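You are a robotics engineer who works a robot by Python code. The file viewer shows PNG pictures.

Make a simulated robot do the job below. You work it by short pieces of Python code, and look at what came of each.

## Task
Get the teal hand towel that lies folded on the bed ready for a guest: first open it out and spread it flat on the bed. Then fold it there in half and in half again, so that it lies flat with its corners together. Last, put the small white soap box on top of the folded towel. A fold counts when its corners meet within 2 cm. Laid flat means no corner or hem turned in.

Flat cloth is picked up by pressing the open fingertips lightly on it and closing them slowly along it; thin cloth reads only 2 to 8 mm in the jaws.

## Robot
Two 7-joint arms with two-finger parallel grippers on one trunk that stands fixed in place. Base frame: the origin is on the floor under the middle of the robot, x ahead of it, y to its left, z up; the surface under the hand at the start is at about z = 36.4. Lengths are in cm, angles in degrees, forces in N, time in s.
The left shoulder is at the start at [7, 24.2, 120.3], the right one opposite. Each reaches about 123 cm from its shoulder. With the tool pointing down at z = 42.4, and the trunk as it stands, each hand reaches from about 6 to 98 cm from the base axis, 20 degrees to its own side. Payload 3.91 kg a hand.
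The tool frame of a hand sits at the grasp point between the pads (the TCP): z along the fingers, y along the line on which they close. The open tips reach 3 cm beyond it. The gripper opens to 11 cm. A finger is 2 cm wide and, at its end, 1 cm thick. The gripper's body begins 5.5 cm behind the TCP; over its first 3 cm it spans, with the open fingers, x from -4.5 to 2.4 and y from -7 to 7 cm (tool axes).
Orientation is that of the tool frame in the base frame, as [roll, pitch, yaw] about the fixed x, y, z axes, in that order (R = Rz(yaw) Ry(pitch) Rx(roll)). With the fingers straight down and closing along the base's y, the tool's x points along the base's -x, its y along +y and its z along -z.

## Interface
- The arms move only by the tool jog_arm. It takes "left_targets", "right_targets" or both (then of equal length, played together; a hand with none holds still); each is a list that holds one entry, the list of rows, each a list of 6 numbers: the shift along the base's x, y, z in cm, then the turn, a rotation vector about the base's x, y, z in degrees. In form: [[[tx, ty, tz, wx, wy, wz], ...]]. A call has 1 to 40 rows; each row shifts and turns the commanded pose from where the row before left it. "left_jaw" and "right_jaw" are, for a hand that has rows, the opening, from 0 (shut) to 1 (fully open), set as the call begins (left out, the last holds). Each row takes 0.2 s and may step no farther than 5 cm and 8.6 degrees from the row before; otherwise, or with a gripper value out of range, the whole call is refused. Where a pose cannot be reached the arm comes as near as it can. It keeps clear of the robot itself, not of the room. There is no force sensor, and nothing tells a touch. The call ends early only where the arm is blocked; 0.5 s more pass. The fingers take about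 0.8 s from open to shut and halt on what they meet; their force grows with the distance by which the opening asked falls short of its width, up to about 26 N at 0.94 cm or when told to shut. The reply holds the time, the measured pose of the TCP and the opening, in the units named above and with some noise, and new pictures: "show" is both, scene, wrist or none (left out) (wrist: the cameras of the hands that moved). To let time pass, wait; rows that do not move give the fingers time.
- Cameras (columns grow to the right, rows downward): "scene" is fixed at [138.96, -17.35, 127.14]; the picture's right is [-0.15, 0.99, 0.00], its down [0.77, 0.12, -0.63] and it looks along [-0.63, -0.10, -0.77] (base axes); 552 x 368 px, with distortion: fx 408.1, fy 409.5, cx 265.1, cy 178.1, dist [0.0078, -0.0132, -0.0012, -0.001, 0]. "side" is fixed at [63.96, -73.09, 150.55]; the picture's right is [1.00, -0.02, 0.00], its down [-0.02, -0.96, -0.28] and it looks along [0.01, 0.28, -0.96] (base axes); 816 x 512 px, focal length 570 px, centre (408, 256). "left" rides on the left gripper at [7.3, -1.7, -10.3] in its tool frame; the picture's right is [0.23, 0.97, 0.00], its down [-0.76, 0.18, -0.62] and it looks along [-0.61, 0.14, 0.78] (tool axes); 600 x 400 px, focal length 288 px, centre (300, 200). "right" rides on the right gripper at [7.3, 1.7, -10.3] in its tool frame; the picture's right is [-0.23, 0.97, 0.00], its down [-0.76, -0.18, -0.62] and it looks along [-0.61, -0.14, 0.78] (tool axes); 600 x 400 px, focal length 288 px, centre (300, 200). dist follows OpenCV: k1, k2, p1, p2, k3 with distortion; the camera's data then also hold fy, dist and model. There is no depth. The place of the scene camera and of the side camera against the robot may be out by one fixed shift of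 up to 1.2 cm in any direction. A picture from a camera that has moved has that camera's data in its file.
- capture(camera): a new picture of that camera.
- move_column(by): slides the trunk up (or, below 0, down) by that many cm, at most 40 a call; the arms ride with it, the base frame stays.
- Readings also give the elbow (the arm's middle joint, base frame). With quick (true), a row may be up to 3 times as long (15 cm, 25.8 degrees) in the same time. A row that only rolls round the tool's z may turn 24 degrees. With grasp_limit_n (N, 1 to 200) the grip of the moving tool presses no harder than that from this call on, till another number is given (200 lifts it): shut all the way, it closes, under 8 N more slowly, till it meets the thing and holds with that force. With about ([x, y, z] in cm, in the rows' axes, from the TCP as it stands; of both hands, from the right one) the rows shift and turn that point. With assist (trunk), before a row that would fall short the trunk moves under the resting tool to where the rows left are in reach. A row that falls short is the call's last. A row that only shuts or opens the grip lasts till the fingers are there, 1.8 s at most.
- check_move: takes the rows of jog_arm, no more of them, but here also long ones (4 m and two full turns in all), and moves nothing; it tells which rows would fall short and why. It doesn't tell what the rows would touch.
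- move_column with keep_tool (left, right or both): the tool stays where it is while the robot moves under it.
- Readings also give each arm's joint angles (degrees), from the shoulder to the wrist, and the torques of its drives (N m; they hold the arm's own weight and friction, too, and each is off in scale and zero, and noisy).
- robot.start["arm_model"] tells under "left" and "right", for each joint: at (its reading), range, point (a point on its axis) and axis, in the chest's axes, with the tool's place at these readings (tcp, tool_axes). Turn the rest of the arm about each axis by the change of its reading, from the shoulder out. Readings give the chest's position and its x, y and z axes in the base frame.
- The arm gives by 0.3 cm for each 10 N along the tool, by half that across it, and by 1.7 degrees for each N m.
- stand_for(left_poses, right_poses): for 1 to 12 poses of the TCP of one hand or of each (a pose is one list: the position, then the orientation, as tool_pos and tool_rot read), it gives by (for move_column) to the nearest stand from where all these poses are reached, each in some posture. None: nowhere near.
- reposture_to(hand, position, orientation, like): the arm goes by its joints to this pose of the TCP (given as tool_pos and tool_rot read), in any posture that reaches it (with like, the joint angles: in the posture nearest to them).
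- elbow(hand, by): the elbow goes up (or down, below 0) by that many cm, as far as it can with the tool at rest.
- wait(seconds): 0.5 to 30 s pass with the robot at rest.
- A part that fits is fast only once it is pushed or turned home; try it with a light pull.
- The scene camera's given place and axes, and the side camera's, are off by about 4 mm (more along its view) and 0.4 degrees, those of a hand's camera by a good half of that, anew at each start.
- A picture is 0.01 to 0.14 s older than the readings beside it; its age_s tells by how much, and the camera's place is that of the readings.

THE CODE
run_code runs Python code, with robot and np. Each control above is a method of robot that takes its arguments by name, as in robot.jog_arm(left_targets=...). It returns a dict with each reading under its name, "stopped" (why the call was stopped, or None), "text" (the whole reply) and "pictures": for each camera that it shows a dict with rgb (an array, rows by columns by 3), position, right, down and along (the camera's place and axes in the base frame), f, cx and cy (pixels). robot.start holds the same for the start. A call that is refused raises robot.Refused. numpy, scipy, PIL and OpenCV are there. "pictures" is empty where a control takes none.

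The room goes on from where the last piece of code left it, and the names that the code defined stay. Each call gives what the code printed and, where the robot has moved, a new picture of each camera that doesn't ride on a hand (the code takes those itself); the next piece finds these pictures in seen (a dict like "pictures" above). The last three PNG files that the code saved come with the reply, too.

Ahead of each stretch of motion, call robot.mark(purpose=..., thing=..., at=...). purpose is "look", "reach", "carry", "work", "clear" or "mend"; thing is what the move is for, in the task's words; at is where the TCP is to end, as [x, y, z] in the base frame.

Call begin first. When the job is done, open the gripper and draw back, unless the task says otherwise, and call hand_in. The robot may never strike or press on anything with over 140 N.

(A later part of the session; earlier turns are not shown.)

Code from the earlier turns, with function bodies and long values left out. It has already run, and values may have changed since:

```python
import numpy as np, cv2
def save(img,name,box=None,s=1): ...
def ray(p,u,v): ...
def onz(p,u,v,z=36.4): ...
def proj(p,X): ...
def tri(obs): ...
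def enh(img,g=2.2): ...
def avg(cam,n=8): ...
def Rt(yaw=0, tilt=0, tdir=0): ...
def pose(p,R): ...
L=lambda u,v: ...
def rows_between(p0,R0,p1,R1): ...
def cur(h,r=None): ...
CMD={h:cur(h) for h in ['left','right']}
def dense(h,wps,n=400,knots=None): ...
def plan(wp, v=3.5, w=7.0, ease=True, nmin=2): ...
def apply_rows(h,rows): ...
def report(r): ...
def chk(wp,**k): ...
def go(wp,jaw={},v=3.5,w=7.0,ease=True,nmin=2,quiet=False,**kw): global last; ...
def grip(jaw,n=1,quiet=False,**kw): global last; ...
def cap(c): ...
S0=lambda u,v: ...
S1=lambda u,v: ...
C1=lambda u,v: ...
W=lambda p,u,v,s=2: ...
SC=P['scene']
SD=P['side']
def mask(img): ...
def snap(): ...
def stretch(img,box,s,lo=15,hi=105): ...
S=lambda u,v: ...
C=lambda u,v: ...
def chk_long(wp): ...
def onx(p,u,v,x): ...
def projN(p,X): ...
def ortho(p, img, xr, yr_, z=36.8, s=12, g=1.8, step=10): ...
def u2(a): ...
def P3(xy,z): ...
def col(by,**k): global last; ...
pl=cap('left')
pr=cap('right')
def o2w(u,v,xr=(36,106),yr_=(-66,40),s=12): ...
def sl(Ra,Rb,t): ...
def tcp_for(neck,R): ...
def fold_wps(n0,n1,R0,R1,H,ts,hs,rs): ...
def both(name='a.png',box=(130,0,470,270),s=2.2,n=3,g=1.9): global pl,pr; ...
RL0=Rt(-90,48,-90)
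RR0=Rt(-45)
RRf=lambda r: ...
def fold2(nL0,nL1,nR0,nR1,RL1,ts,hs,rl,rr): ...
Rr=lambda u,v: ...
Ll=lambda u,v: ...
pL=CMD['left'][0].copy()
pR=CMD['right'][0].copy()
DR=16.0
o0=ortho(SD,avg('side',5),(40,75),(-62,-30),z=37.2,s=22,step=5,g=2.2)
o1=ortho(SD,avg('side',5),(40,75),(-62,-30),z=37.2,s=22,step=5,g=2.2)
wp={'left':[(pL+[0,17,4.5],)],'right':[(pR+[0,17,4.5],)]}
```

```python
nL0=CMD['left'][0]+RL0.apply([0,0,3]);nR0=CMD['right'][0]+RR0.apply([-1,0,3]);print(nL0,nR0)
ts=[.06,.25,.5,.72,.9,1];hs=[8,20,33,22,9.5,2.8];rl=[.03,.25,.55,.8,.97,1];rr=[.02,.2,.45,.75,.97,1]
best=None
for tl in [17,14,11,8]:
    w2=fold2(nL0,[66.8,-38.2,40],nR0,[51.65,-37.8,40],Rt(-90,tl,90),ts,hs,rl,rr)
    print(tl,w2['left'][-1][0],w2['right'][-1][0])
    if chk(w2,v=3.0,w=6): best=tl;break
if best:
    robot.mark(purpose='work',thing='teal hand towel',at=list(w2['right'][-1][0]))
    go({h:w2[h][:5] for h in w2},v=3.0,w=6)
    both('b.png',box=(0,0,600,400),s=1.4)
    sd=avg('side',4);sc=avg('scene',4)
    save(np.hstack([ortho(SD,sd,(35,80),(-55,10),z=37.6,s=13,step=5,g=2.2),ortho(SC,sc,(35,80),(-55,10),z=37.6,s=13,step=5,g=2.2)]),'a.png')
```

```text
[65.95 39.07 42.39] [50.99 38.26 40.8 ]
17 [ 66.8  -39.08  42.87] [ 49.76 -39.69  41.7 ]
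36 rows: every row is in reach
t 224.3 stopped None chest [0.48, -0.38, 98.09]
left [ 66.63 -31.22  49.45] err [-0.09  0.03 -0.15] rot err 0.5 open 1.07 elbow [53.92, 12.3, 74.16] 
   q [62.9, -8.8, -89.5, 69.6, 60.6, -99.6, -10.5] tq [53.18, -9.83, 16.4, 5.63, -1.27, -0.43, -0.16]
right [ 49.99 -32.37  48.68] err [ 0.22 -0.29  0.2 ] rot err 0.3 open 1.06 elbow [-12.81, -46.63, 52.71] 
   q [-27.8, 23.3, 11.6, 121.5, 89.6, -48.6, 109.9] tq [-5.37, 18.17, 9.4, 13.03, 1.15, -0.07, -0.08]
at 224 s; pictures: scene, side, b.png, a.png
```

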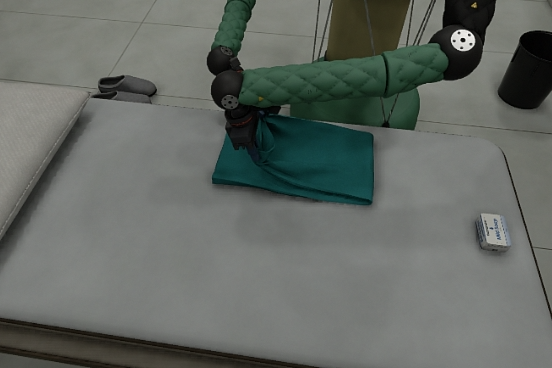

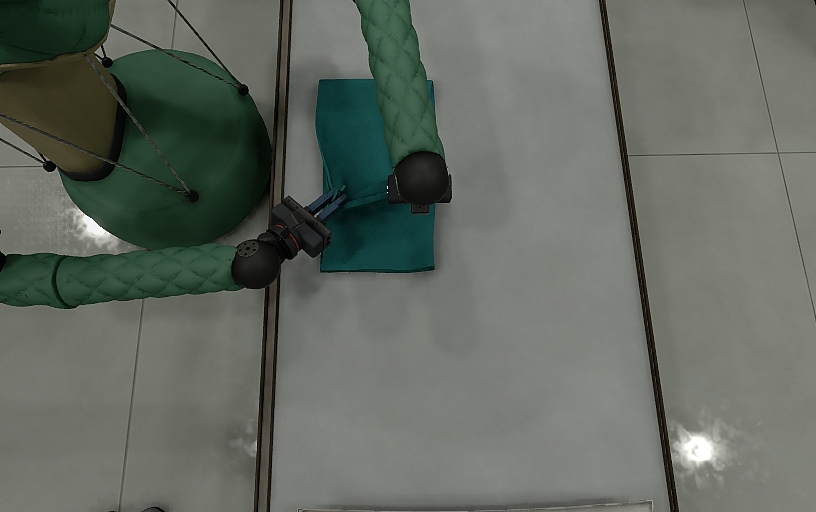

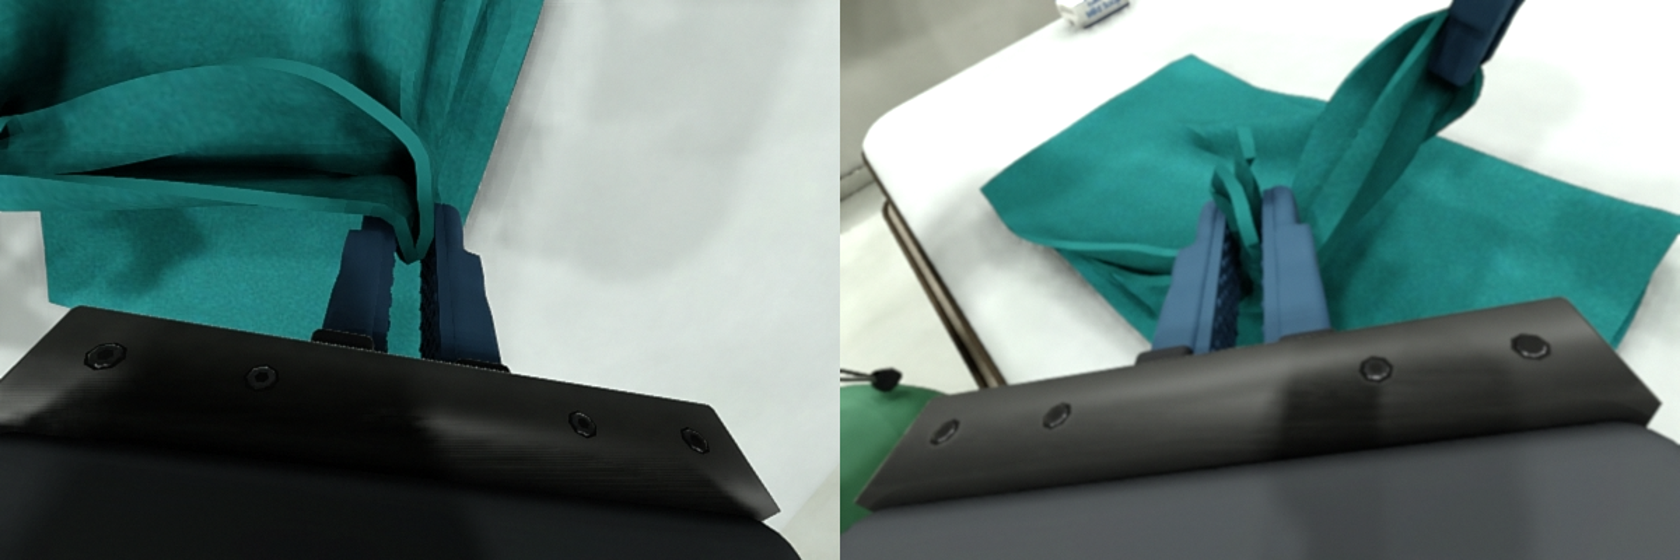

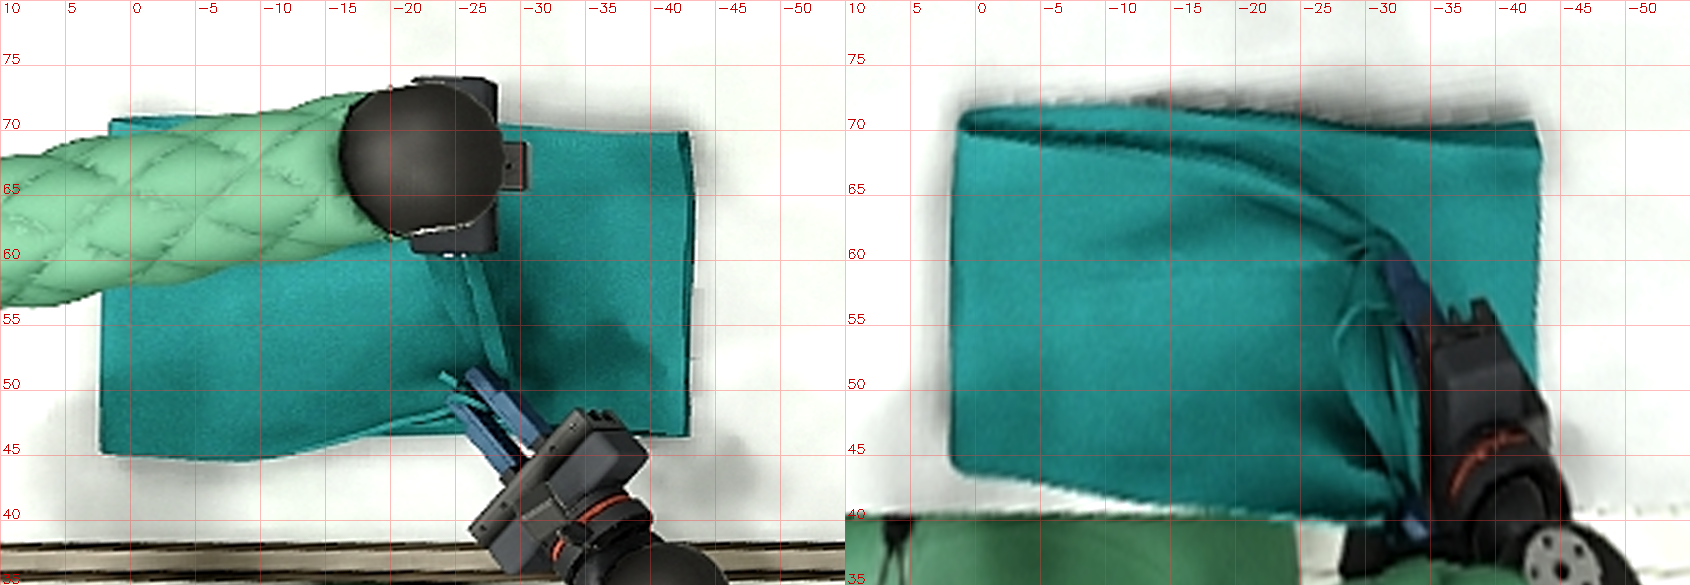

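```python
go({h:w2[h][5:] for h in w2},v=1.8,w=6)
both('b.png',box=(0,0,600,400),s=1.4)
sd=avg('side',4);sc=avg('scene',4)
save(np.hstack([ortho(SD,sd,(35,80),(-55,10),z=37.6,s=13,step=5,g=2.2),ortho(SC,sc,(35,80),(-55,10),z=37.6,s=13,step=5,g=2.2)]),'a.png')
save(enh(sd,2.2),'c.png',(290,180,470,300),7)
```

```text
t 226.6 stopped None chest [0.49, -0.52, 98.11]
left [ 66.67 -39.01  42.55] err [-0.13  0.07 -0.32] rot err 0.4 open 1.07 elbow [49.22, 1.42, 73.25] 
   q [59.5, -21.1, -92.1, 48.7, 57.4, -94.3, -16.6] tq [50.89, -16.56, 12.11, 5.86, -1.04, -0.23, 0.02]
right [ 50.04 -39.83  41.85] err [ 0.28 -0.14  0.15] rot err 0.5 open 1.06 elbow [-12.49, -45.32, 52.37] 
   q [-27.0, 22.1, 16.1, 110.0, 100.8, -52.5, 97.4] tq [-3.93, 21.22, 11.57, 13.62, 0.93, -0.25, -0.11]
at 227 s; pictures: scene, side, b.png, a.png, c.png
```

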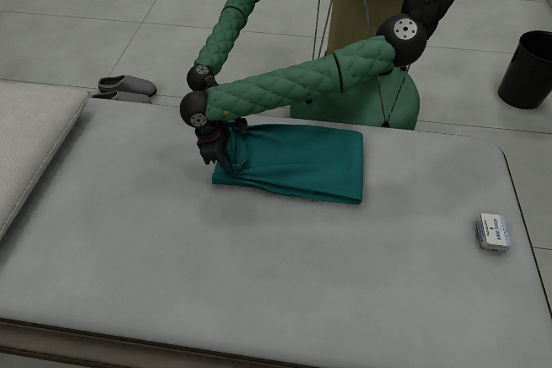

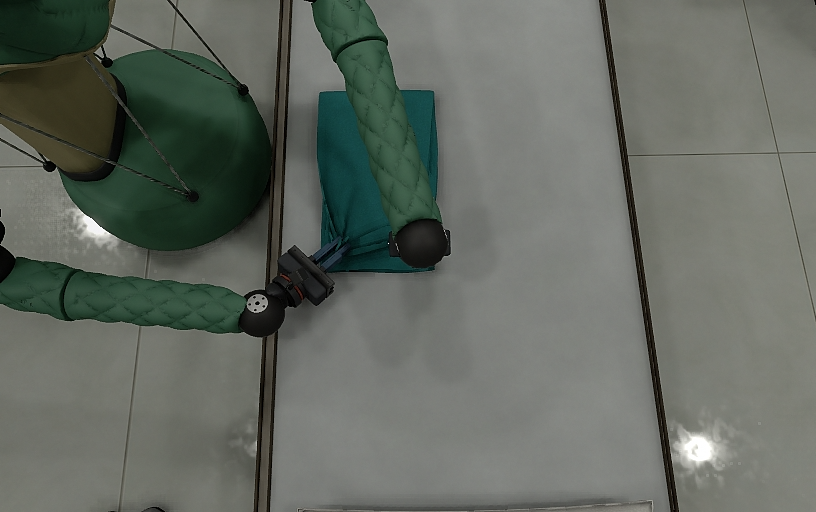

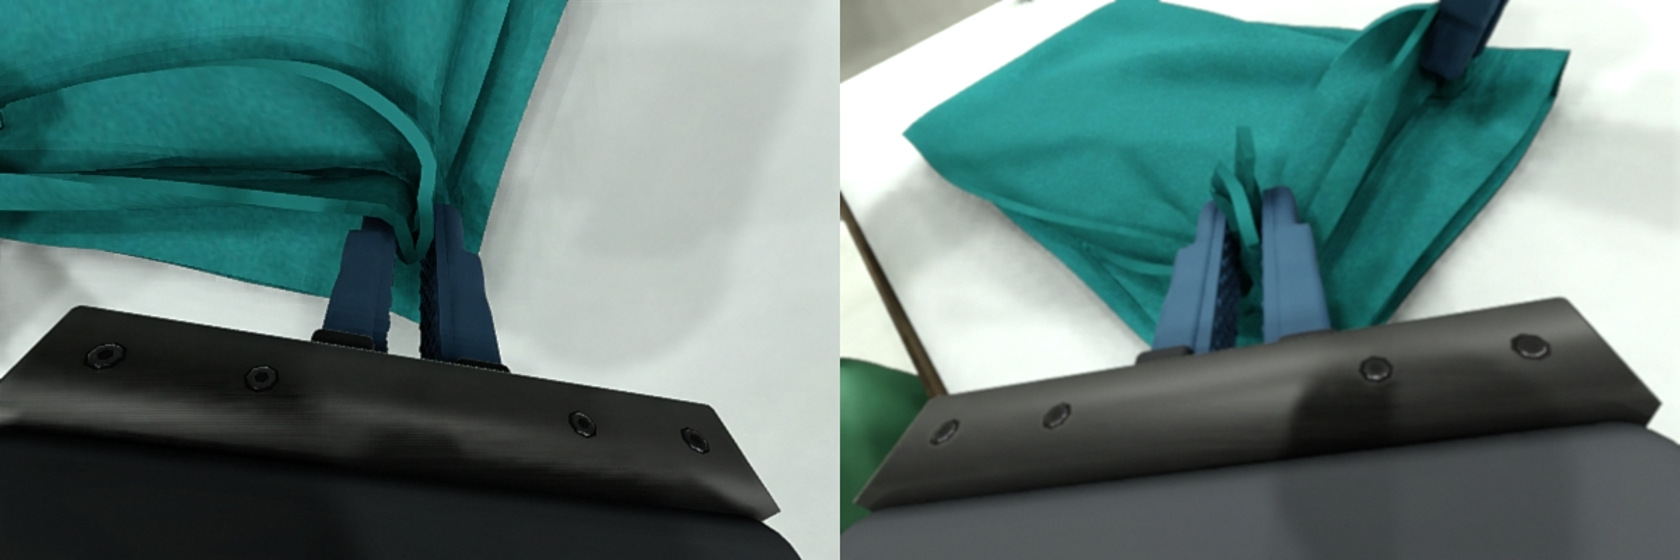

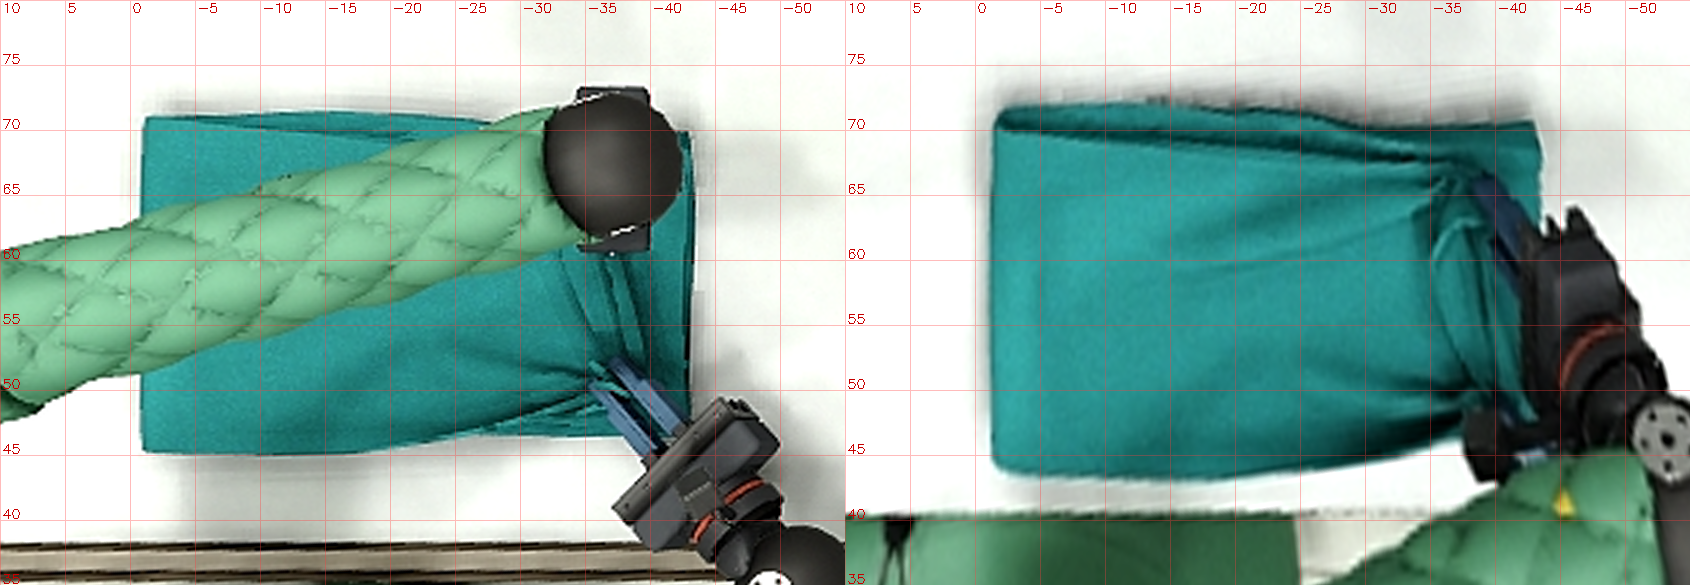

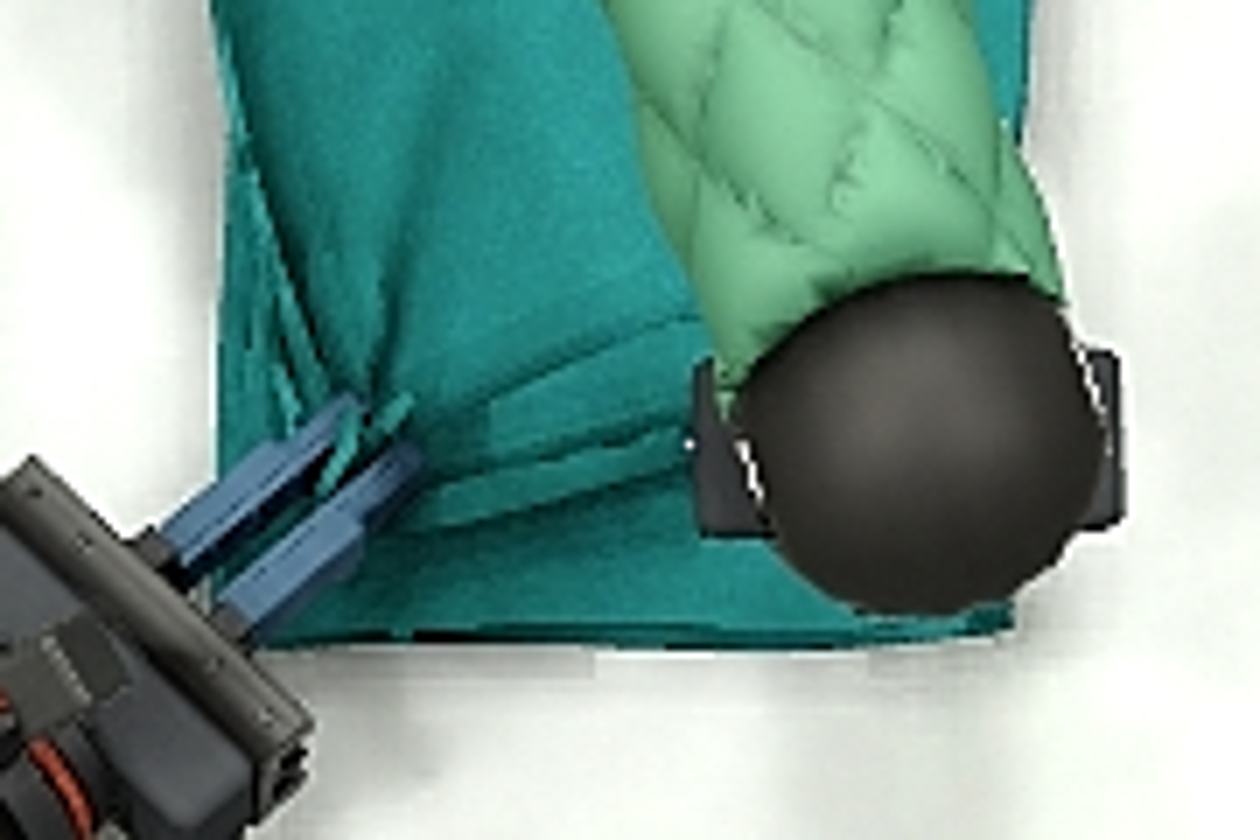

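```python
pL,pR=CMD['left'][0].copy(),CMD['right'][0].copy()
wa={'right':[(pR+[-3,-3,0.6],),(pR+[-6,-6,4],)]}
wb={'left':[(pL+[0.5,0,4],),(pL+[1.5,2,10],)]}
if chk(wa) and chk(wb):
    robot.mark(purpose='clear',thing='teal hand towel',at=list(pR+[-6,-6,4]))
    grip({'right':0.9},quiet=True,grasp_limit_n=200)
    go(wa,v=2.0,quiet=True)
    both('a.png',box=(0,0,600,400),s=1.4,n=2)
    grip({'left':0.45},quiet=True)
    go(wb,v=2.0)
    both('b.png',box=(0,0,600,400),s=1.4)
    sd=avg('side',4);sc=avg('scene',4)
    save(np.hstack([ortho(SD,sd,(35,80),(-55,10),z=38,s=13,step=5,g=2.2),ortho(SC,sc,(35,80),(-55,10),z=38,s=13,step=5,g=2.2)]),'c.png')
```

```text
5 rows: every row is in reach
5 rows: every row is in reach
t 233.3 stopped None chest [0.6, -0.57, 98.17]
left [ 68.57 -36.83  52.7 ] err [ 0.27  0.25 -0.17] rot err 0.2 open 4.9 elbow [53.22, 5.61, 76.6] 
   q [64.9, -16.4, -88.0, 59.4, 60.6, -101.8, -14.0] tq [50.34, -16.67, 13.67, 6.72, -0.07, -0.43, -0.19]
right [ 43.86 -45.66  45.78] err [0.1  0.03 0.08] rot err 0.3 open 9.89 elbow [-17.82, -47.2, 55.57] 
   q [-34.3, 23.3, 24.8, 114.0, 106.5, -56.6, 96.9] tq [-7.67, 20.85, 11.97, 12.26, 1.31, 0.0, -0.24]
at 233 s; pictures: scene, side, a.png, b.png, c.png
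```

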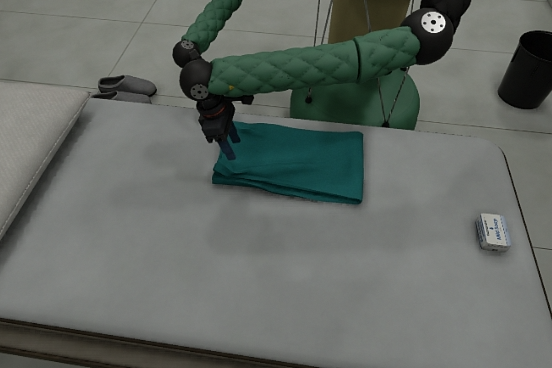

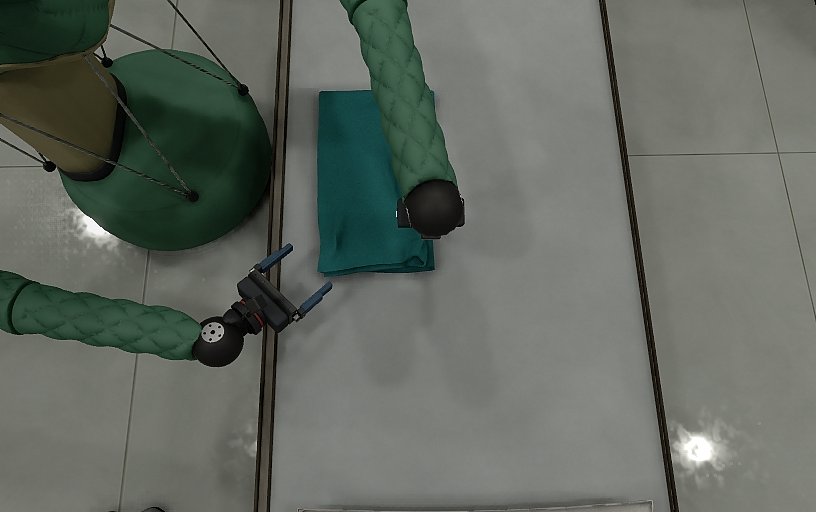

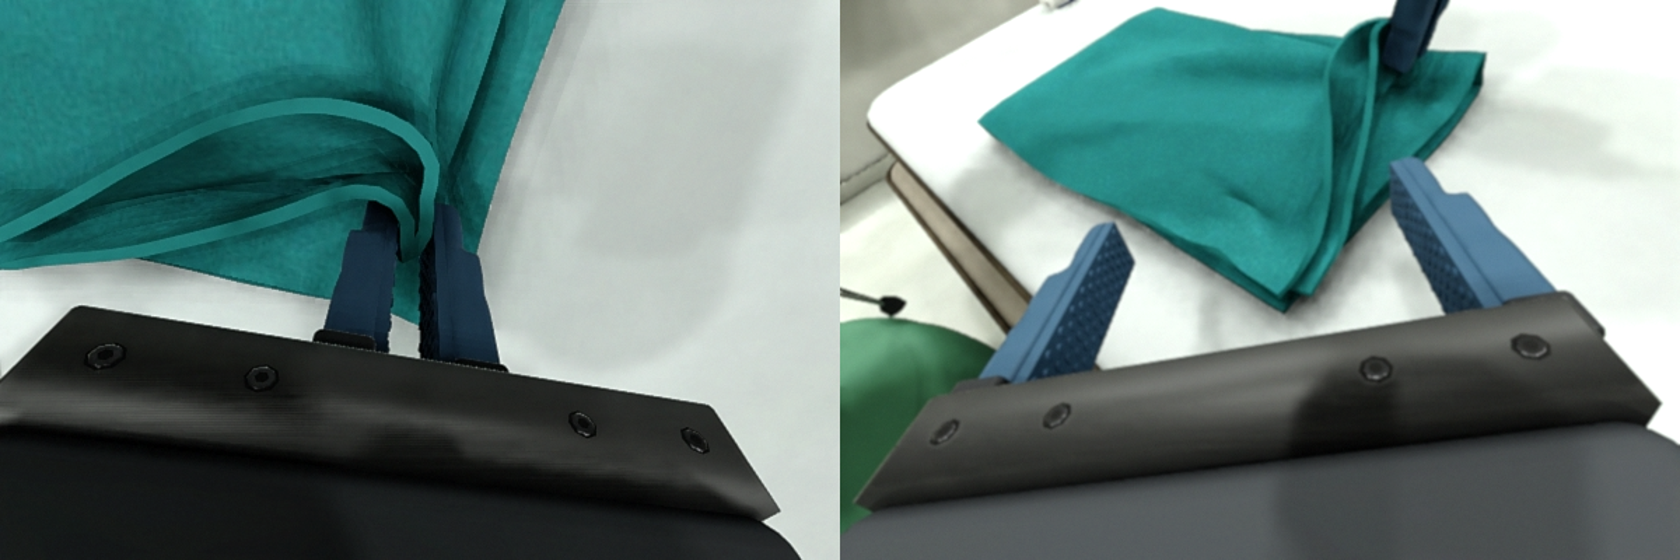

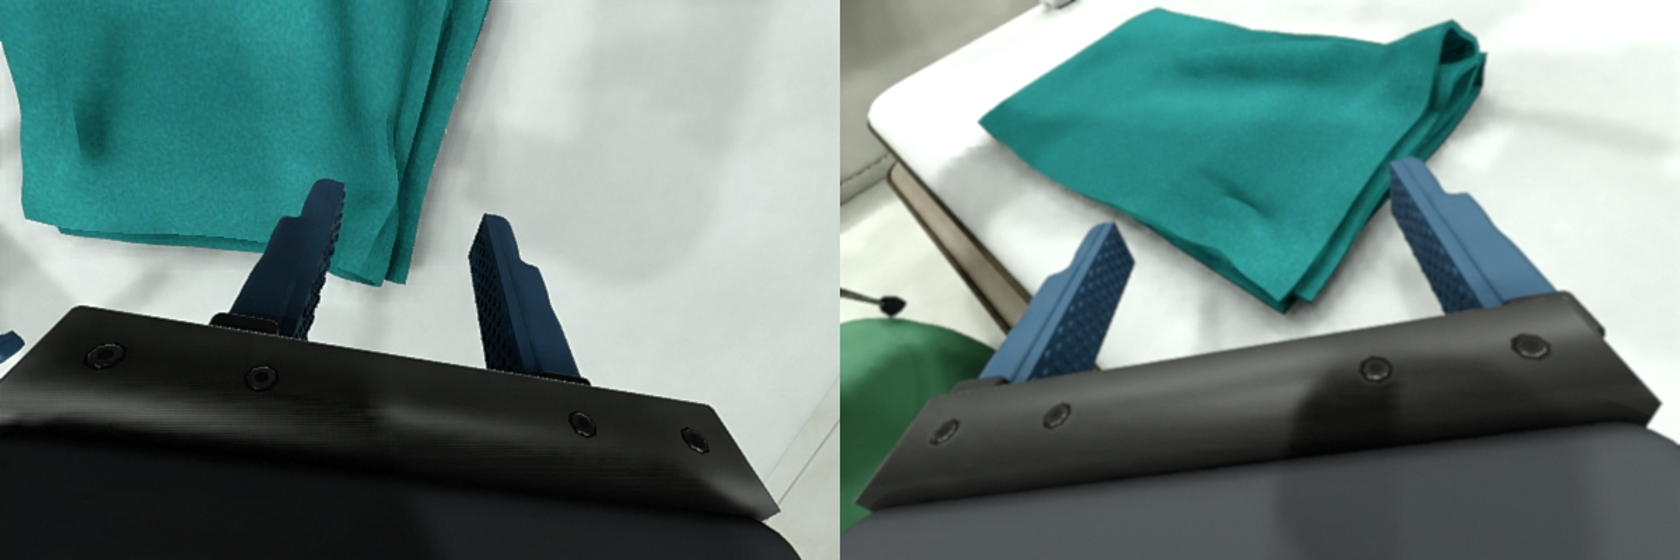

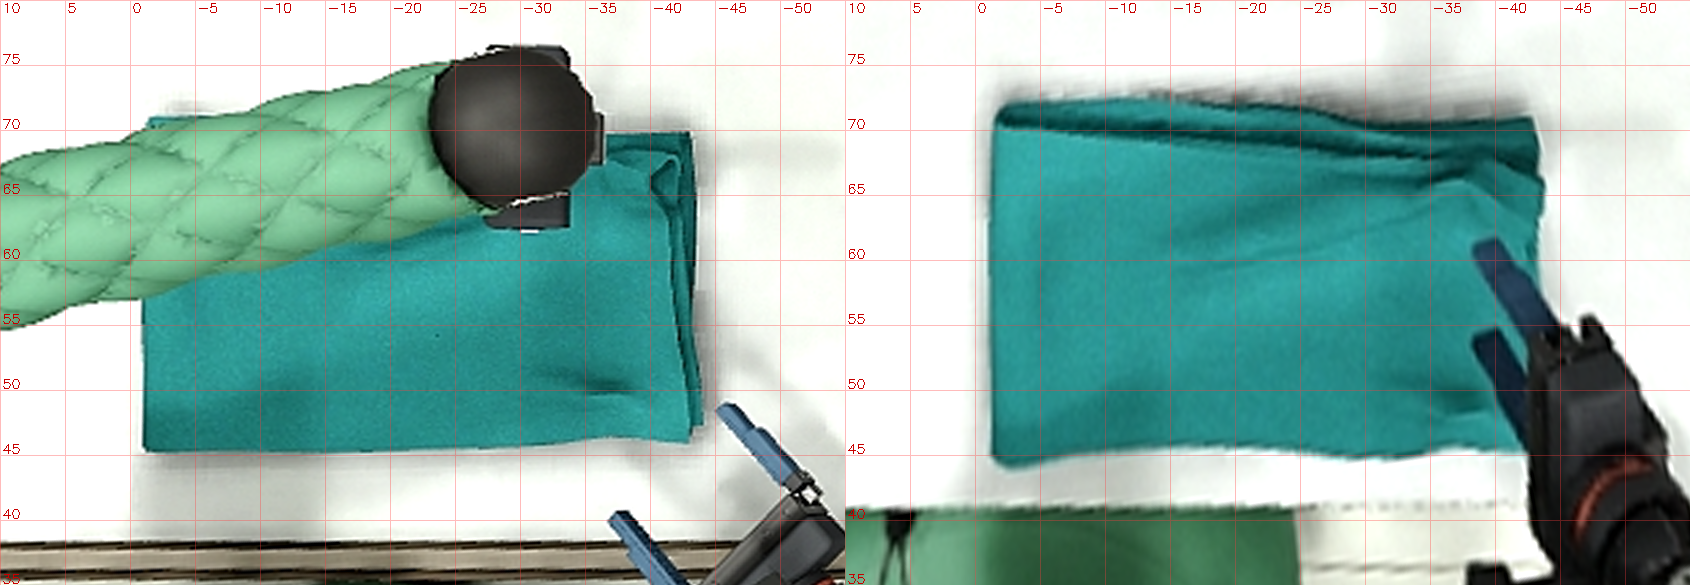

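```python
sd=avg('side',12);pr['rgb']=avg('right',10);pl['rgb']=avg('left',10)
save(enh(sd,2.4),'a.png',(305,235,450,290),11)
save(enh(pr['rgb'],2.1),'b.png',(240,0,490,240),6)
save(enh(pl['rgb'],2.1),'c.png',(0,60,340,230),5)
```

```text
at 233 s; pictures: a.png, b.png, c.png
```

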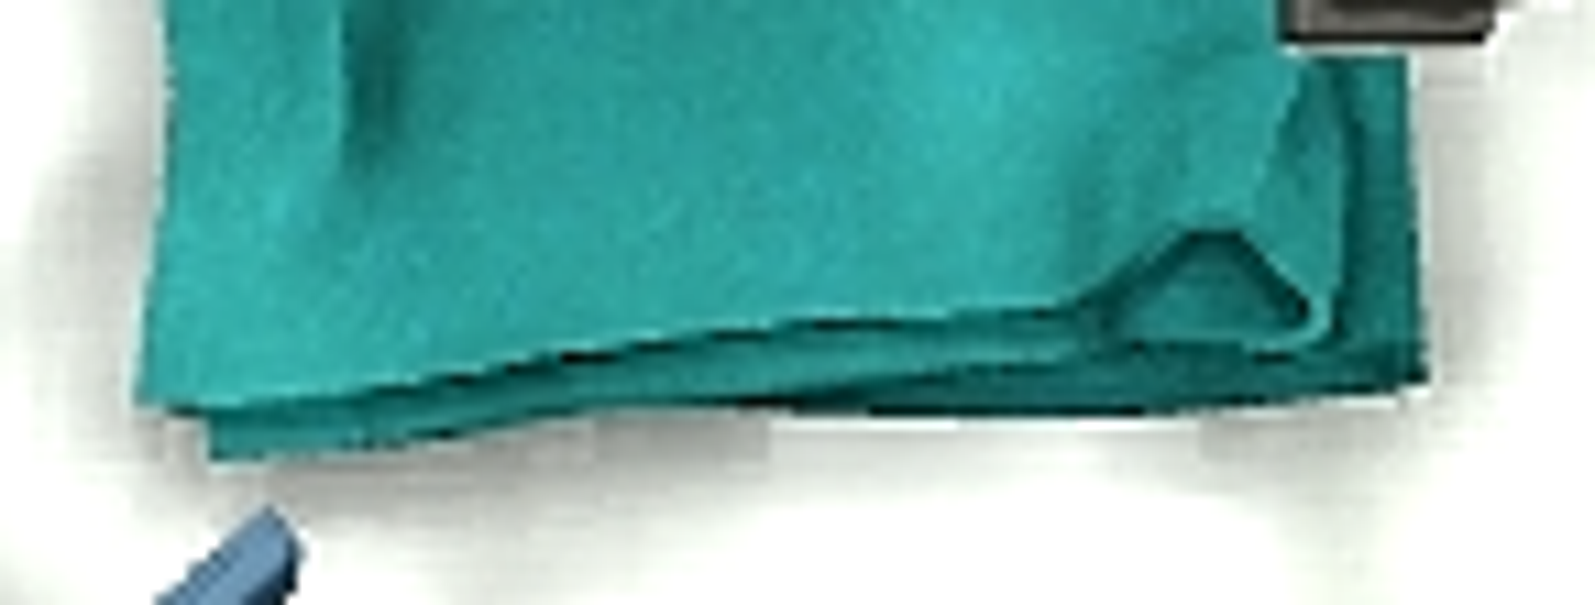

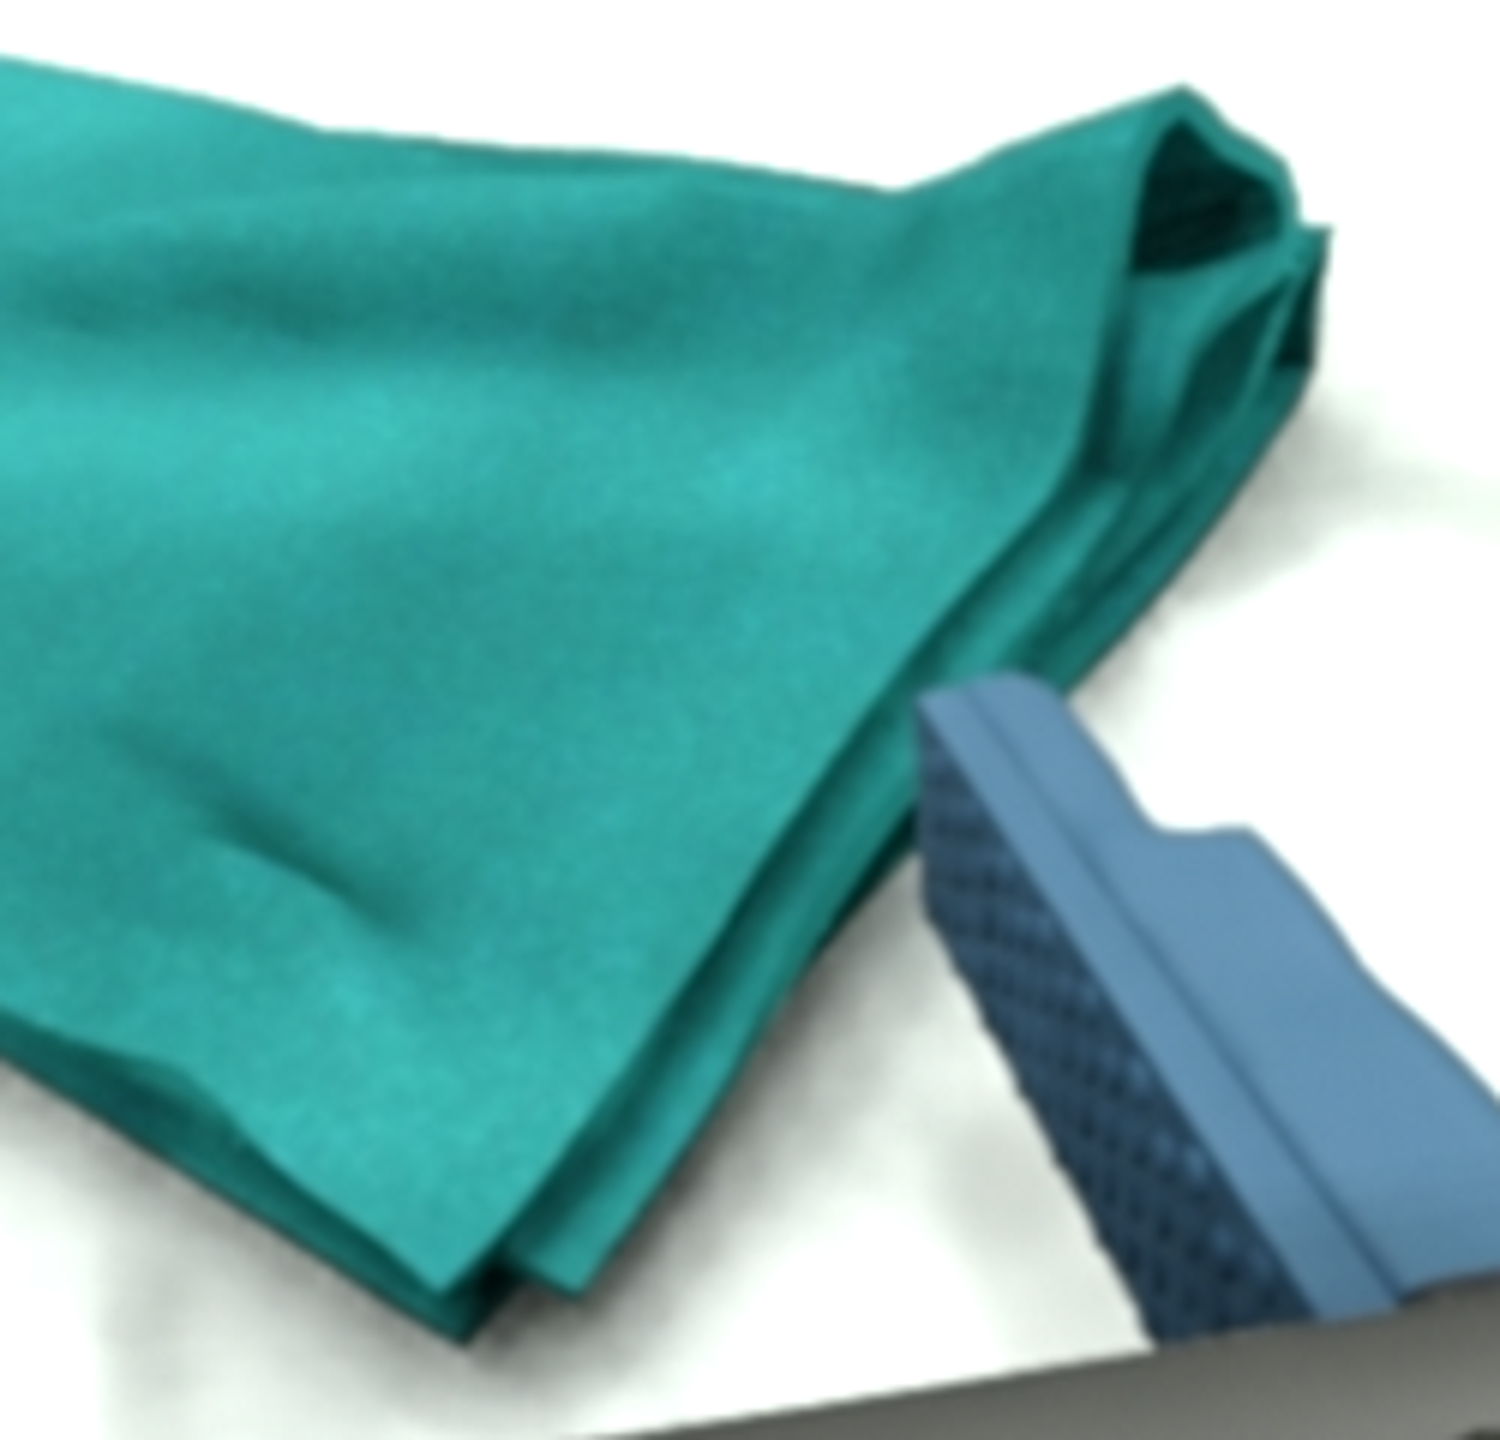

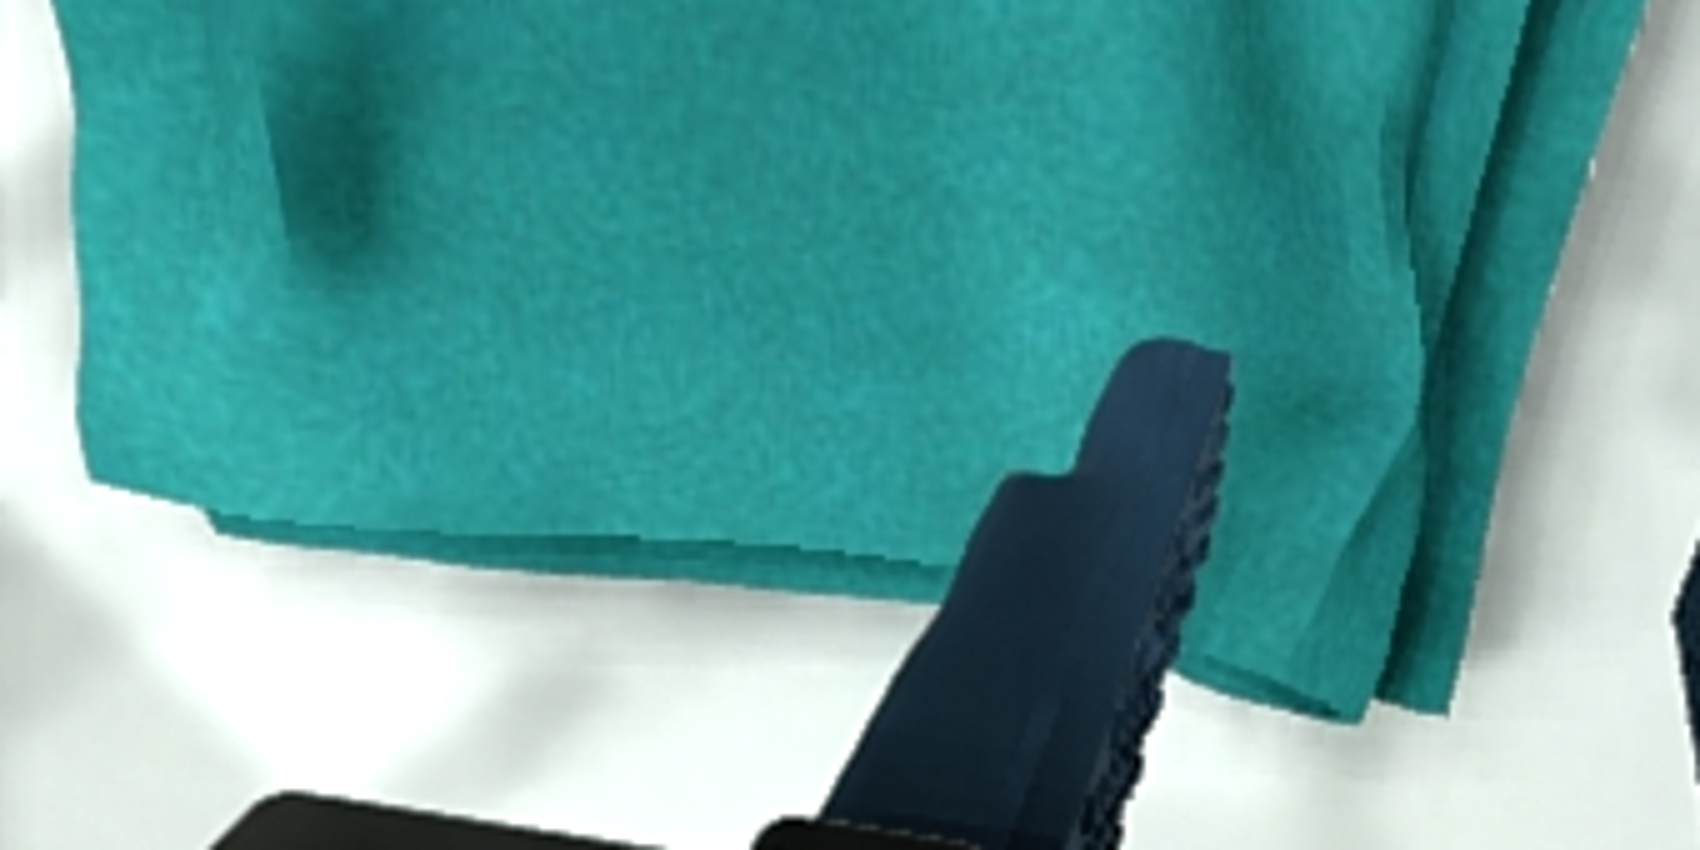

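```python
import inspect
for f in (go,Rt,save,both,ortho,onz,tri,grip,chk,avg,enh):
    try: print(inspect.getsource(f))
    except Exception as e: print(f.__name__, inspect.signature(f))
print(CMD)
sd=avg('side',6); sc=avg('scene',6)
print(type(sd))
```

```text
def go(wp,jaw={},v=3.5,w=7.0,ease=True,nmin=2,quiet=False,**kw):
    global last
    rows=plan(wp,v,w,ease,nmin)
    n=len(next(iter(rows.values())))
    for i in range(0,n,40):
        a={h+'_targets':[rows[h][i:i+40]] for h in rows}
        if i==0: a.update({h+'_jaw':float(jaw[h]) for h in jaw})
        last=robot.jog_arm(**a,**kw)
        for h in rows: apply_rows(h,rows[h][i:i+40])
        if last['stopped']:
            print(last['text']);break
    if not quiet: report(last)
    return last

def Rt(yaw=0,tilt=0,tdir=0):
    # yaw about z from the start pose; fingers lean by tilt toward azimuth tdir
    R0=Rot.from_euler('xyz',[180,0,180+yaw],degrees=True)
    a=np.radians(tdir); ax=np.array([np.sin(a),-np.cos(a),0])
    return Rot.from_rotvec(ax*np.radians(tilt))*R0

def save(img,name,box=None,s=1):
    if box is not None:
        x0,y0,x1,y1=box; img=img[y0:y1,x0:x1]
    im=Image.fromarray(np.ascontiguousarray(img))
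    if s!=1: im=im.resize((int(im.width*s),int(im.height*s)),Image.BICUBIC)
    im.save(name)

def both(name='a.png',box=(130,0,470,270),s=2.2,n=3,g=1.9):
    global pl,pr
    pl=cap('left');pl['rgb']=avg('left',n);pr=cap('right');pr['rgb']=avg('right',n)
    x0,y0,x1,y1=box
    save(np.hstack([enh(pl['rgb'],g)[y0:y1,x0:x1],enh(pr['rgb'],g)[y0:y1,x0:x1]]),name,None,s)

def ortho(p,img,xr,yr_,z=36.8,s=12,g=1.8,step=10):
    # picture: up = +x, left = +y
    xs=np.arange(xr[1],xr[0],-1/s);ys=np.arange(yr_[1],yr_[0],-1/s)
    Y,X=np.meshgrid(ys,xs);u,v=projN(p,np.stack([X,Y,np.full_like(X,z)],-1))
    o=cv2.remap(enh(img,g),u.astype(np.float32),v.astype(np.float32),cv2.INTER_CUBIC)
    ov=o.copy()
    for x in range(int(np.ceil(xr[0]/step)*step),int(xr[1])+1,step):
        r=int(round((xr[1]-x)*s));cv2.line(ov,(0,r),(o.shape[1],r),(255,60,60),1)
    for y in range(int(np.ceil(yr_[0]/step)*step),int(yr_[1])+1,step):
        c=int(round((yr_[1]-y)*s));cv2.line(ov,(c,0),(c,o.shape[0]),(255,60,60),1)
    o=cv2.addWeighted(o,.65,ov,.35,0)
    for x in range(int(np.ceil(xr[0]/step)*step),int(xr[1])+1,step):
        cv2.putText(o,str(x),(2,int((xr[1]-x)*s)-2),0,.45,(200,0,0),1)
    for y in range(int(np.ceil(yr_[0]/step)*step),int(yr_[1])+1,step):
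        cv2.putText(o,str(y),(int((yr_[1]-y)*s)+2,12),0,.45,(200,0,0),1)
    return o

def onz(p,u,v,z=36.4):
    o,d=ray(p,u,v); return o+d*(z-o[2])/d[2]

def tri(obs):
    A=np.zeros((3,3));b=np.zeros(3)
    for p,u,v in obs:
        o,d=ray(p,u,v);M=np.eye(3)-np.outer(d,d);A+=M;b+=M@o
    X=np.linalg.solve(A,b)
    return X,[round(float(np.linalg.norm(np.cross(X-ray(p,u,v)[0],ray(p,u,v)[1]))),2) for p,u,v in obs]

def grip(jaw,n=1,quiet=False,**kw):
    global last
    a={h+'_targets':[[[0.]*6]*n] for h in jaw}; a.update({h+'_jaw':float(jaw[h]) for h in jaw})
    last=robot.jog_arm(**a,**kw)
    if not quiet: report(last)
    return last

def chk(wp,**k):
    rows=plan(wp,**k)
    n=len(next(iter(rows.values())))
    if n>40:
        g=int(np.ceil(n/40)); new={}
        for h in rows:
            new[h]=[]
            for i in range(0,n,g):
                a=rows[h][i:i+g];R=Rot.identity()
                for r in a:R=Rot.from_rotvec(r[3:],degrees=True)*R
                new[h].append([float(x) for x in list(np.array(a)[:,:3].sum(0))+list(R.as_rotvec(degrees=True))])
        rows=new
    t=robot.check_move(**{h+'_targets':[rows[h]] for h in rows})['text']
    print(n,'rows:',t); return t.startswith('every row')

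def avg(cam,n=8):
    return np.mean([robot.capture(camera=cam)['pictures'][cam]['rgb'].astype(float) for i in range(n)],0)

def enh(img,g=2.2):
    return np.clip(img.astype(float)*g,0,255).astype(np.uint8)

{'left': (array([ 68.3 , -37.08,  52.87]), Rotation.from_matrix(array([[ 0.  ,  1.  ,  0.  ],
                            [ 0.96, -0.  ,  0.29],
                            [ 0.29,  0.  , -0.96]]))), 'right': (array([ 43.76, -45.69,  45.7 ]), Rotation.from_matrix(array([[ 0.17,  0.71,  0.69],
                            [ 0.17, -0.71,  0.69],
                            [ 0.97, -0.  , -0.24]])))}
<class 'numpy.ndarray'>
at 233 s; pictures: none, as the robot has not moved
```

```python
save(enh(sd,1.6),'s1.png',(240,190,560,512),3.5)
save(enh(sc,1.6),'s2.png',(120,30,480,270),3.3)
both('a.png',(0,0,600,400),1.6)
```

```text
at 233 s; pictures: s1.png, s2.png, a.png
```

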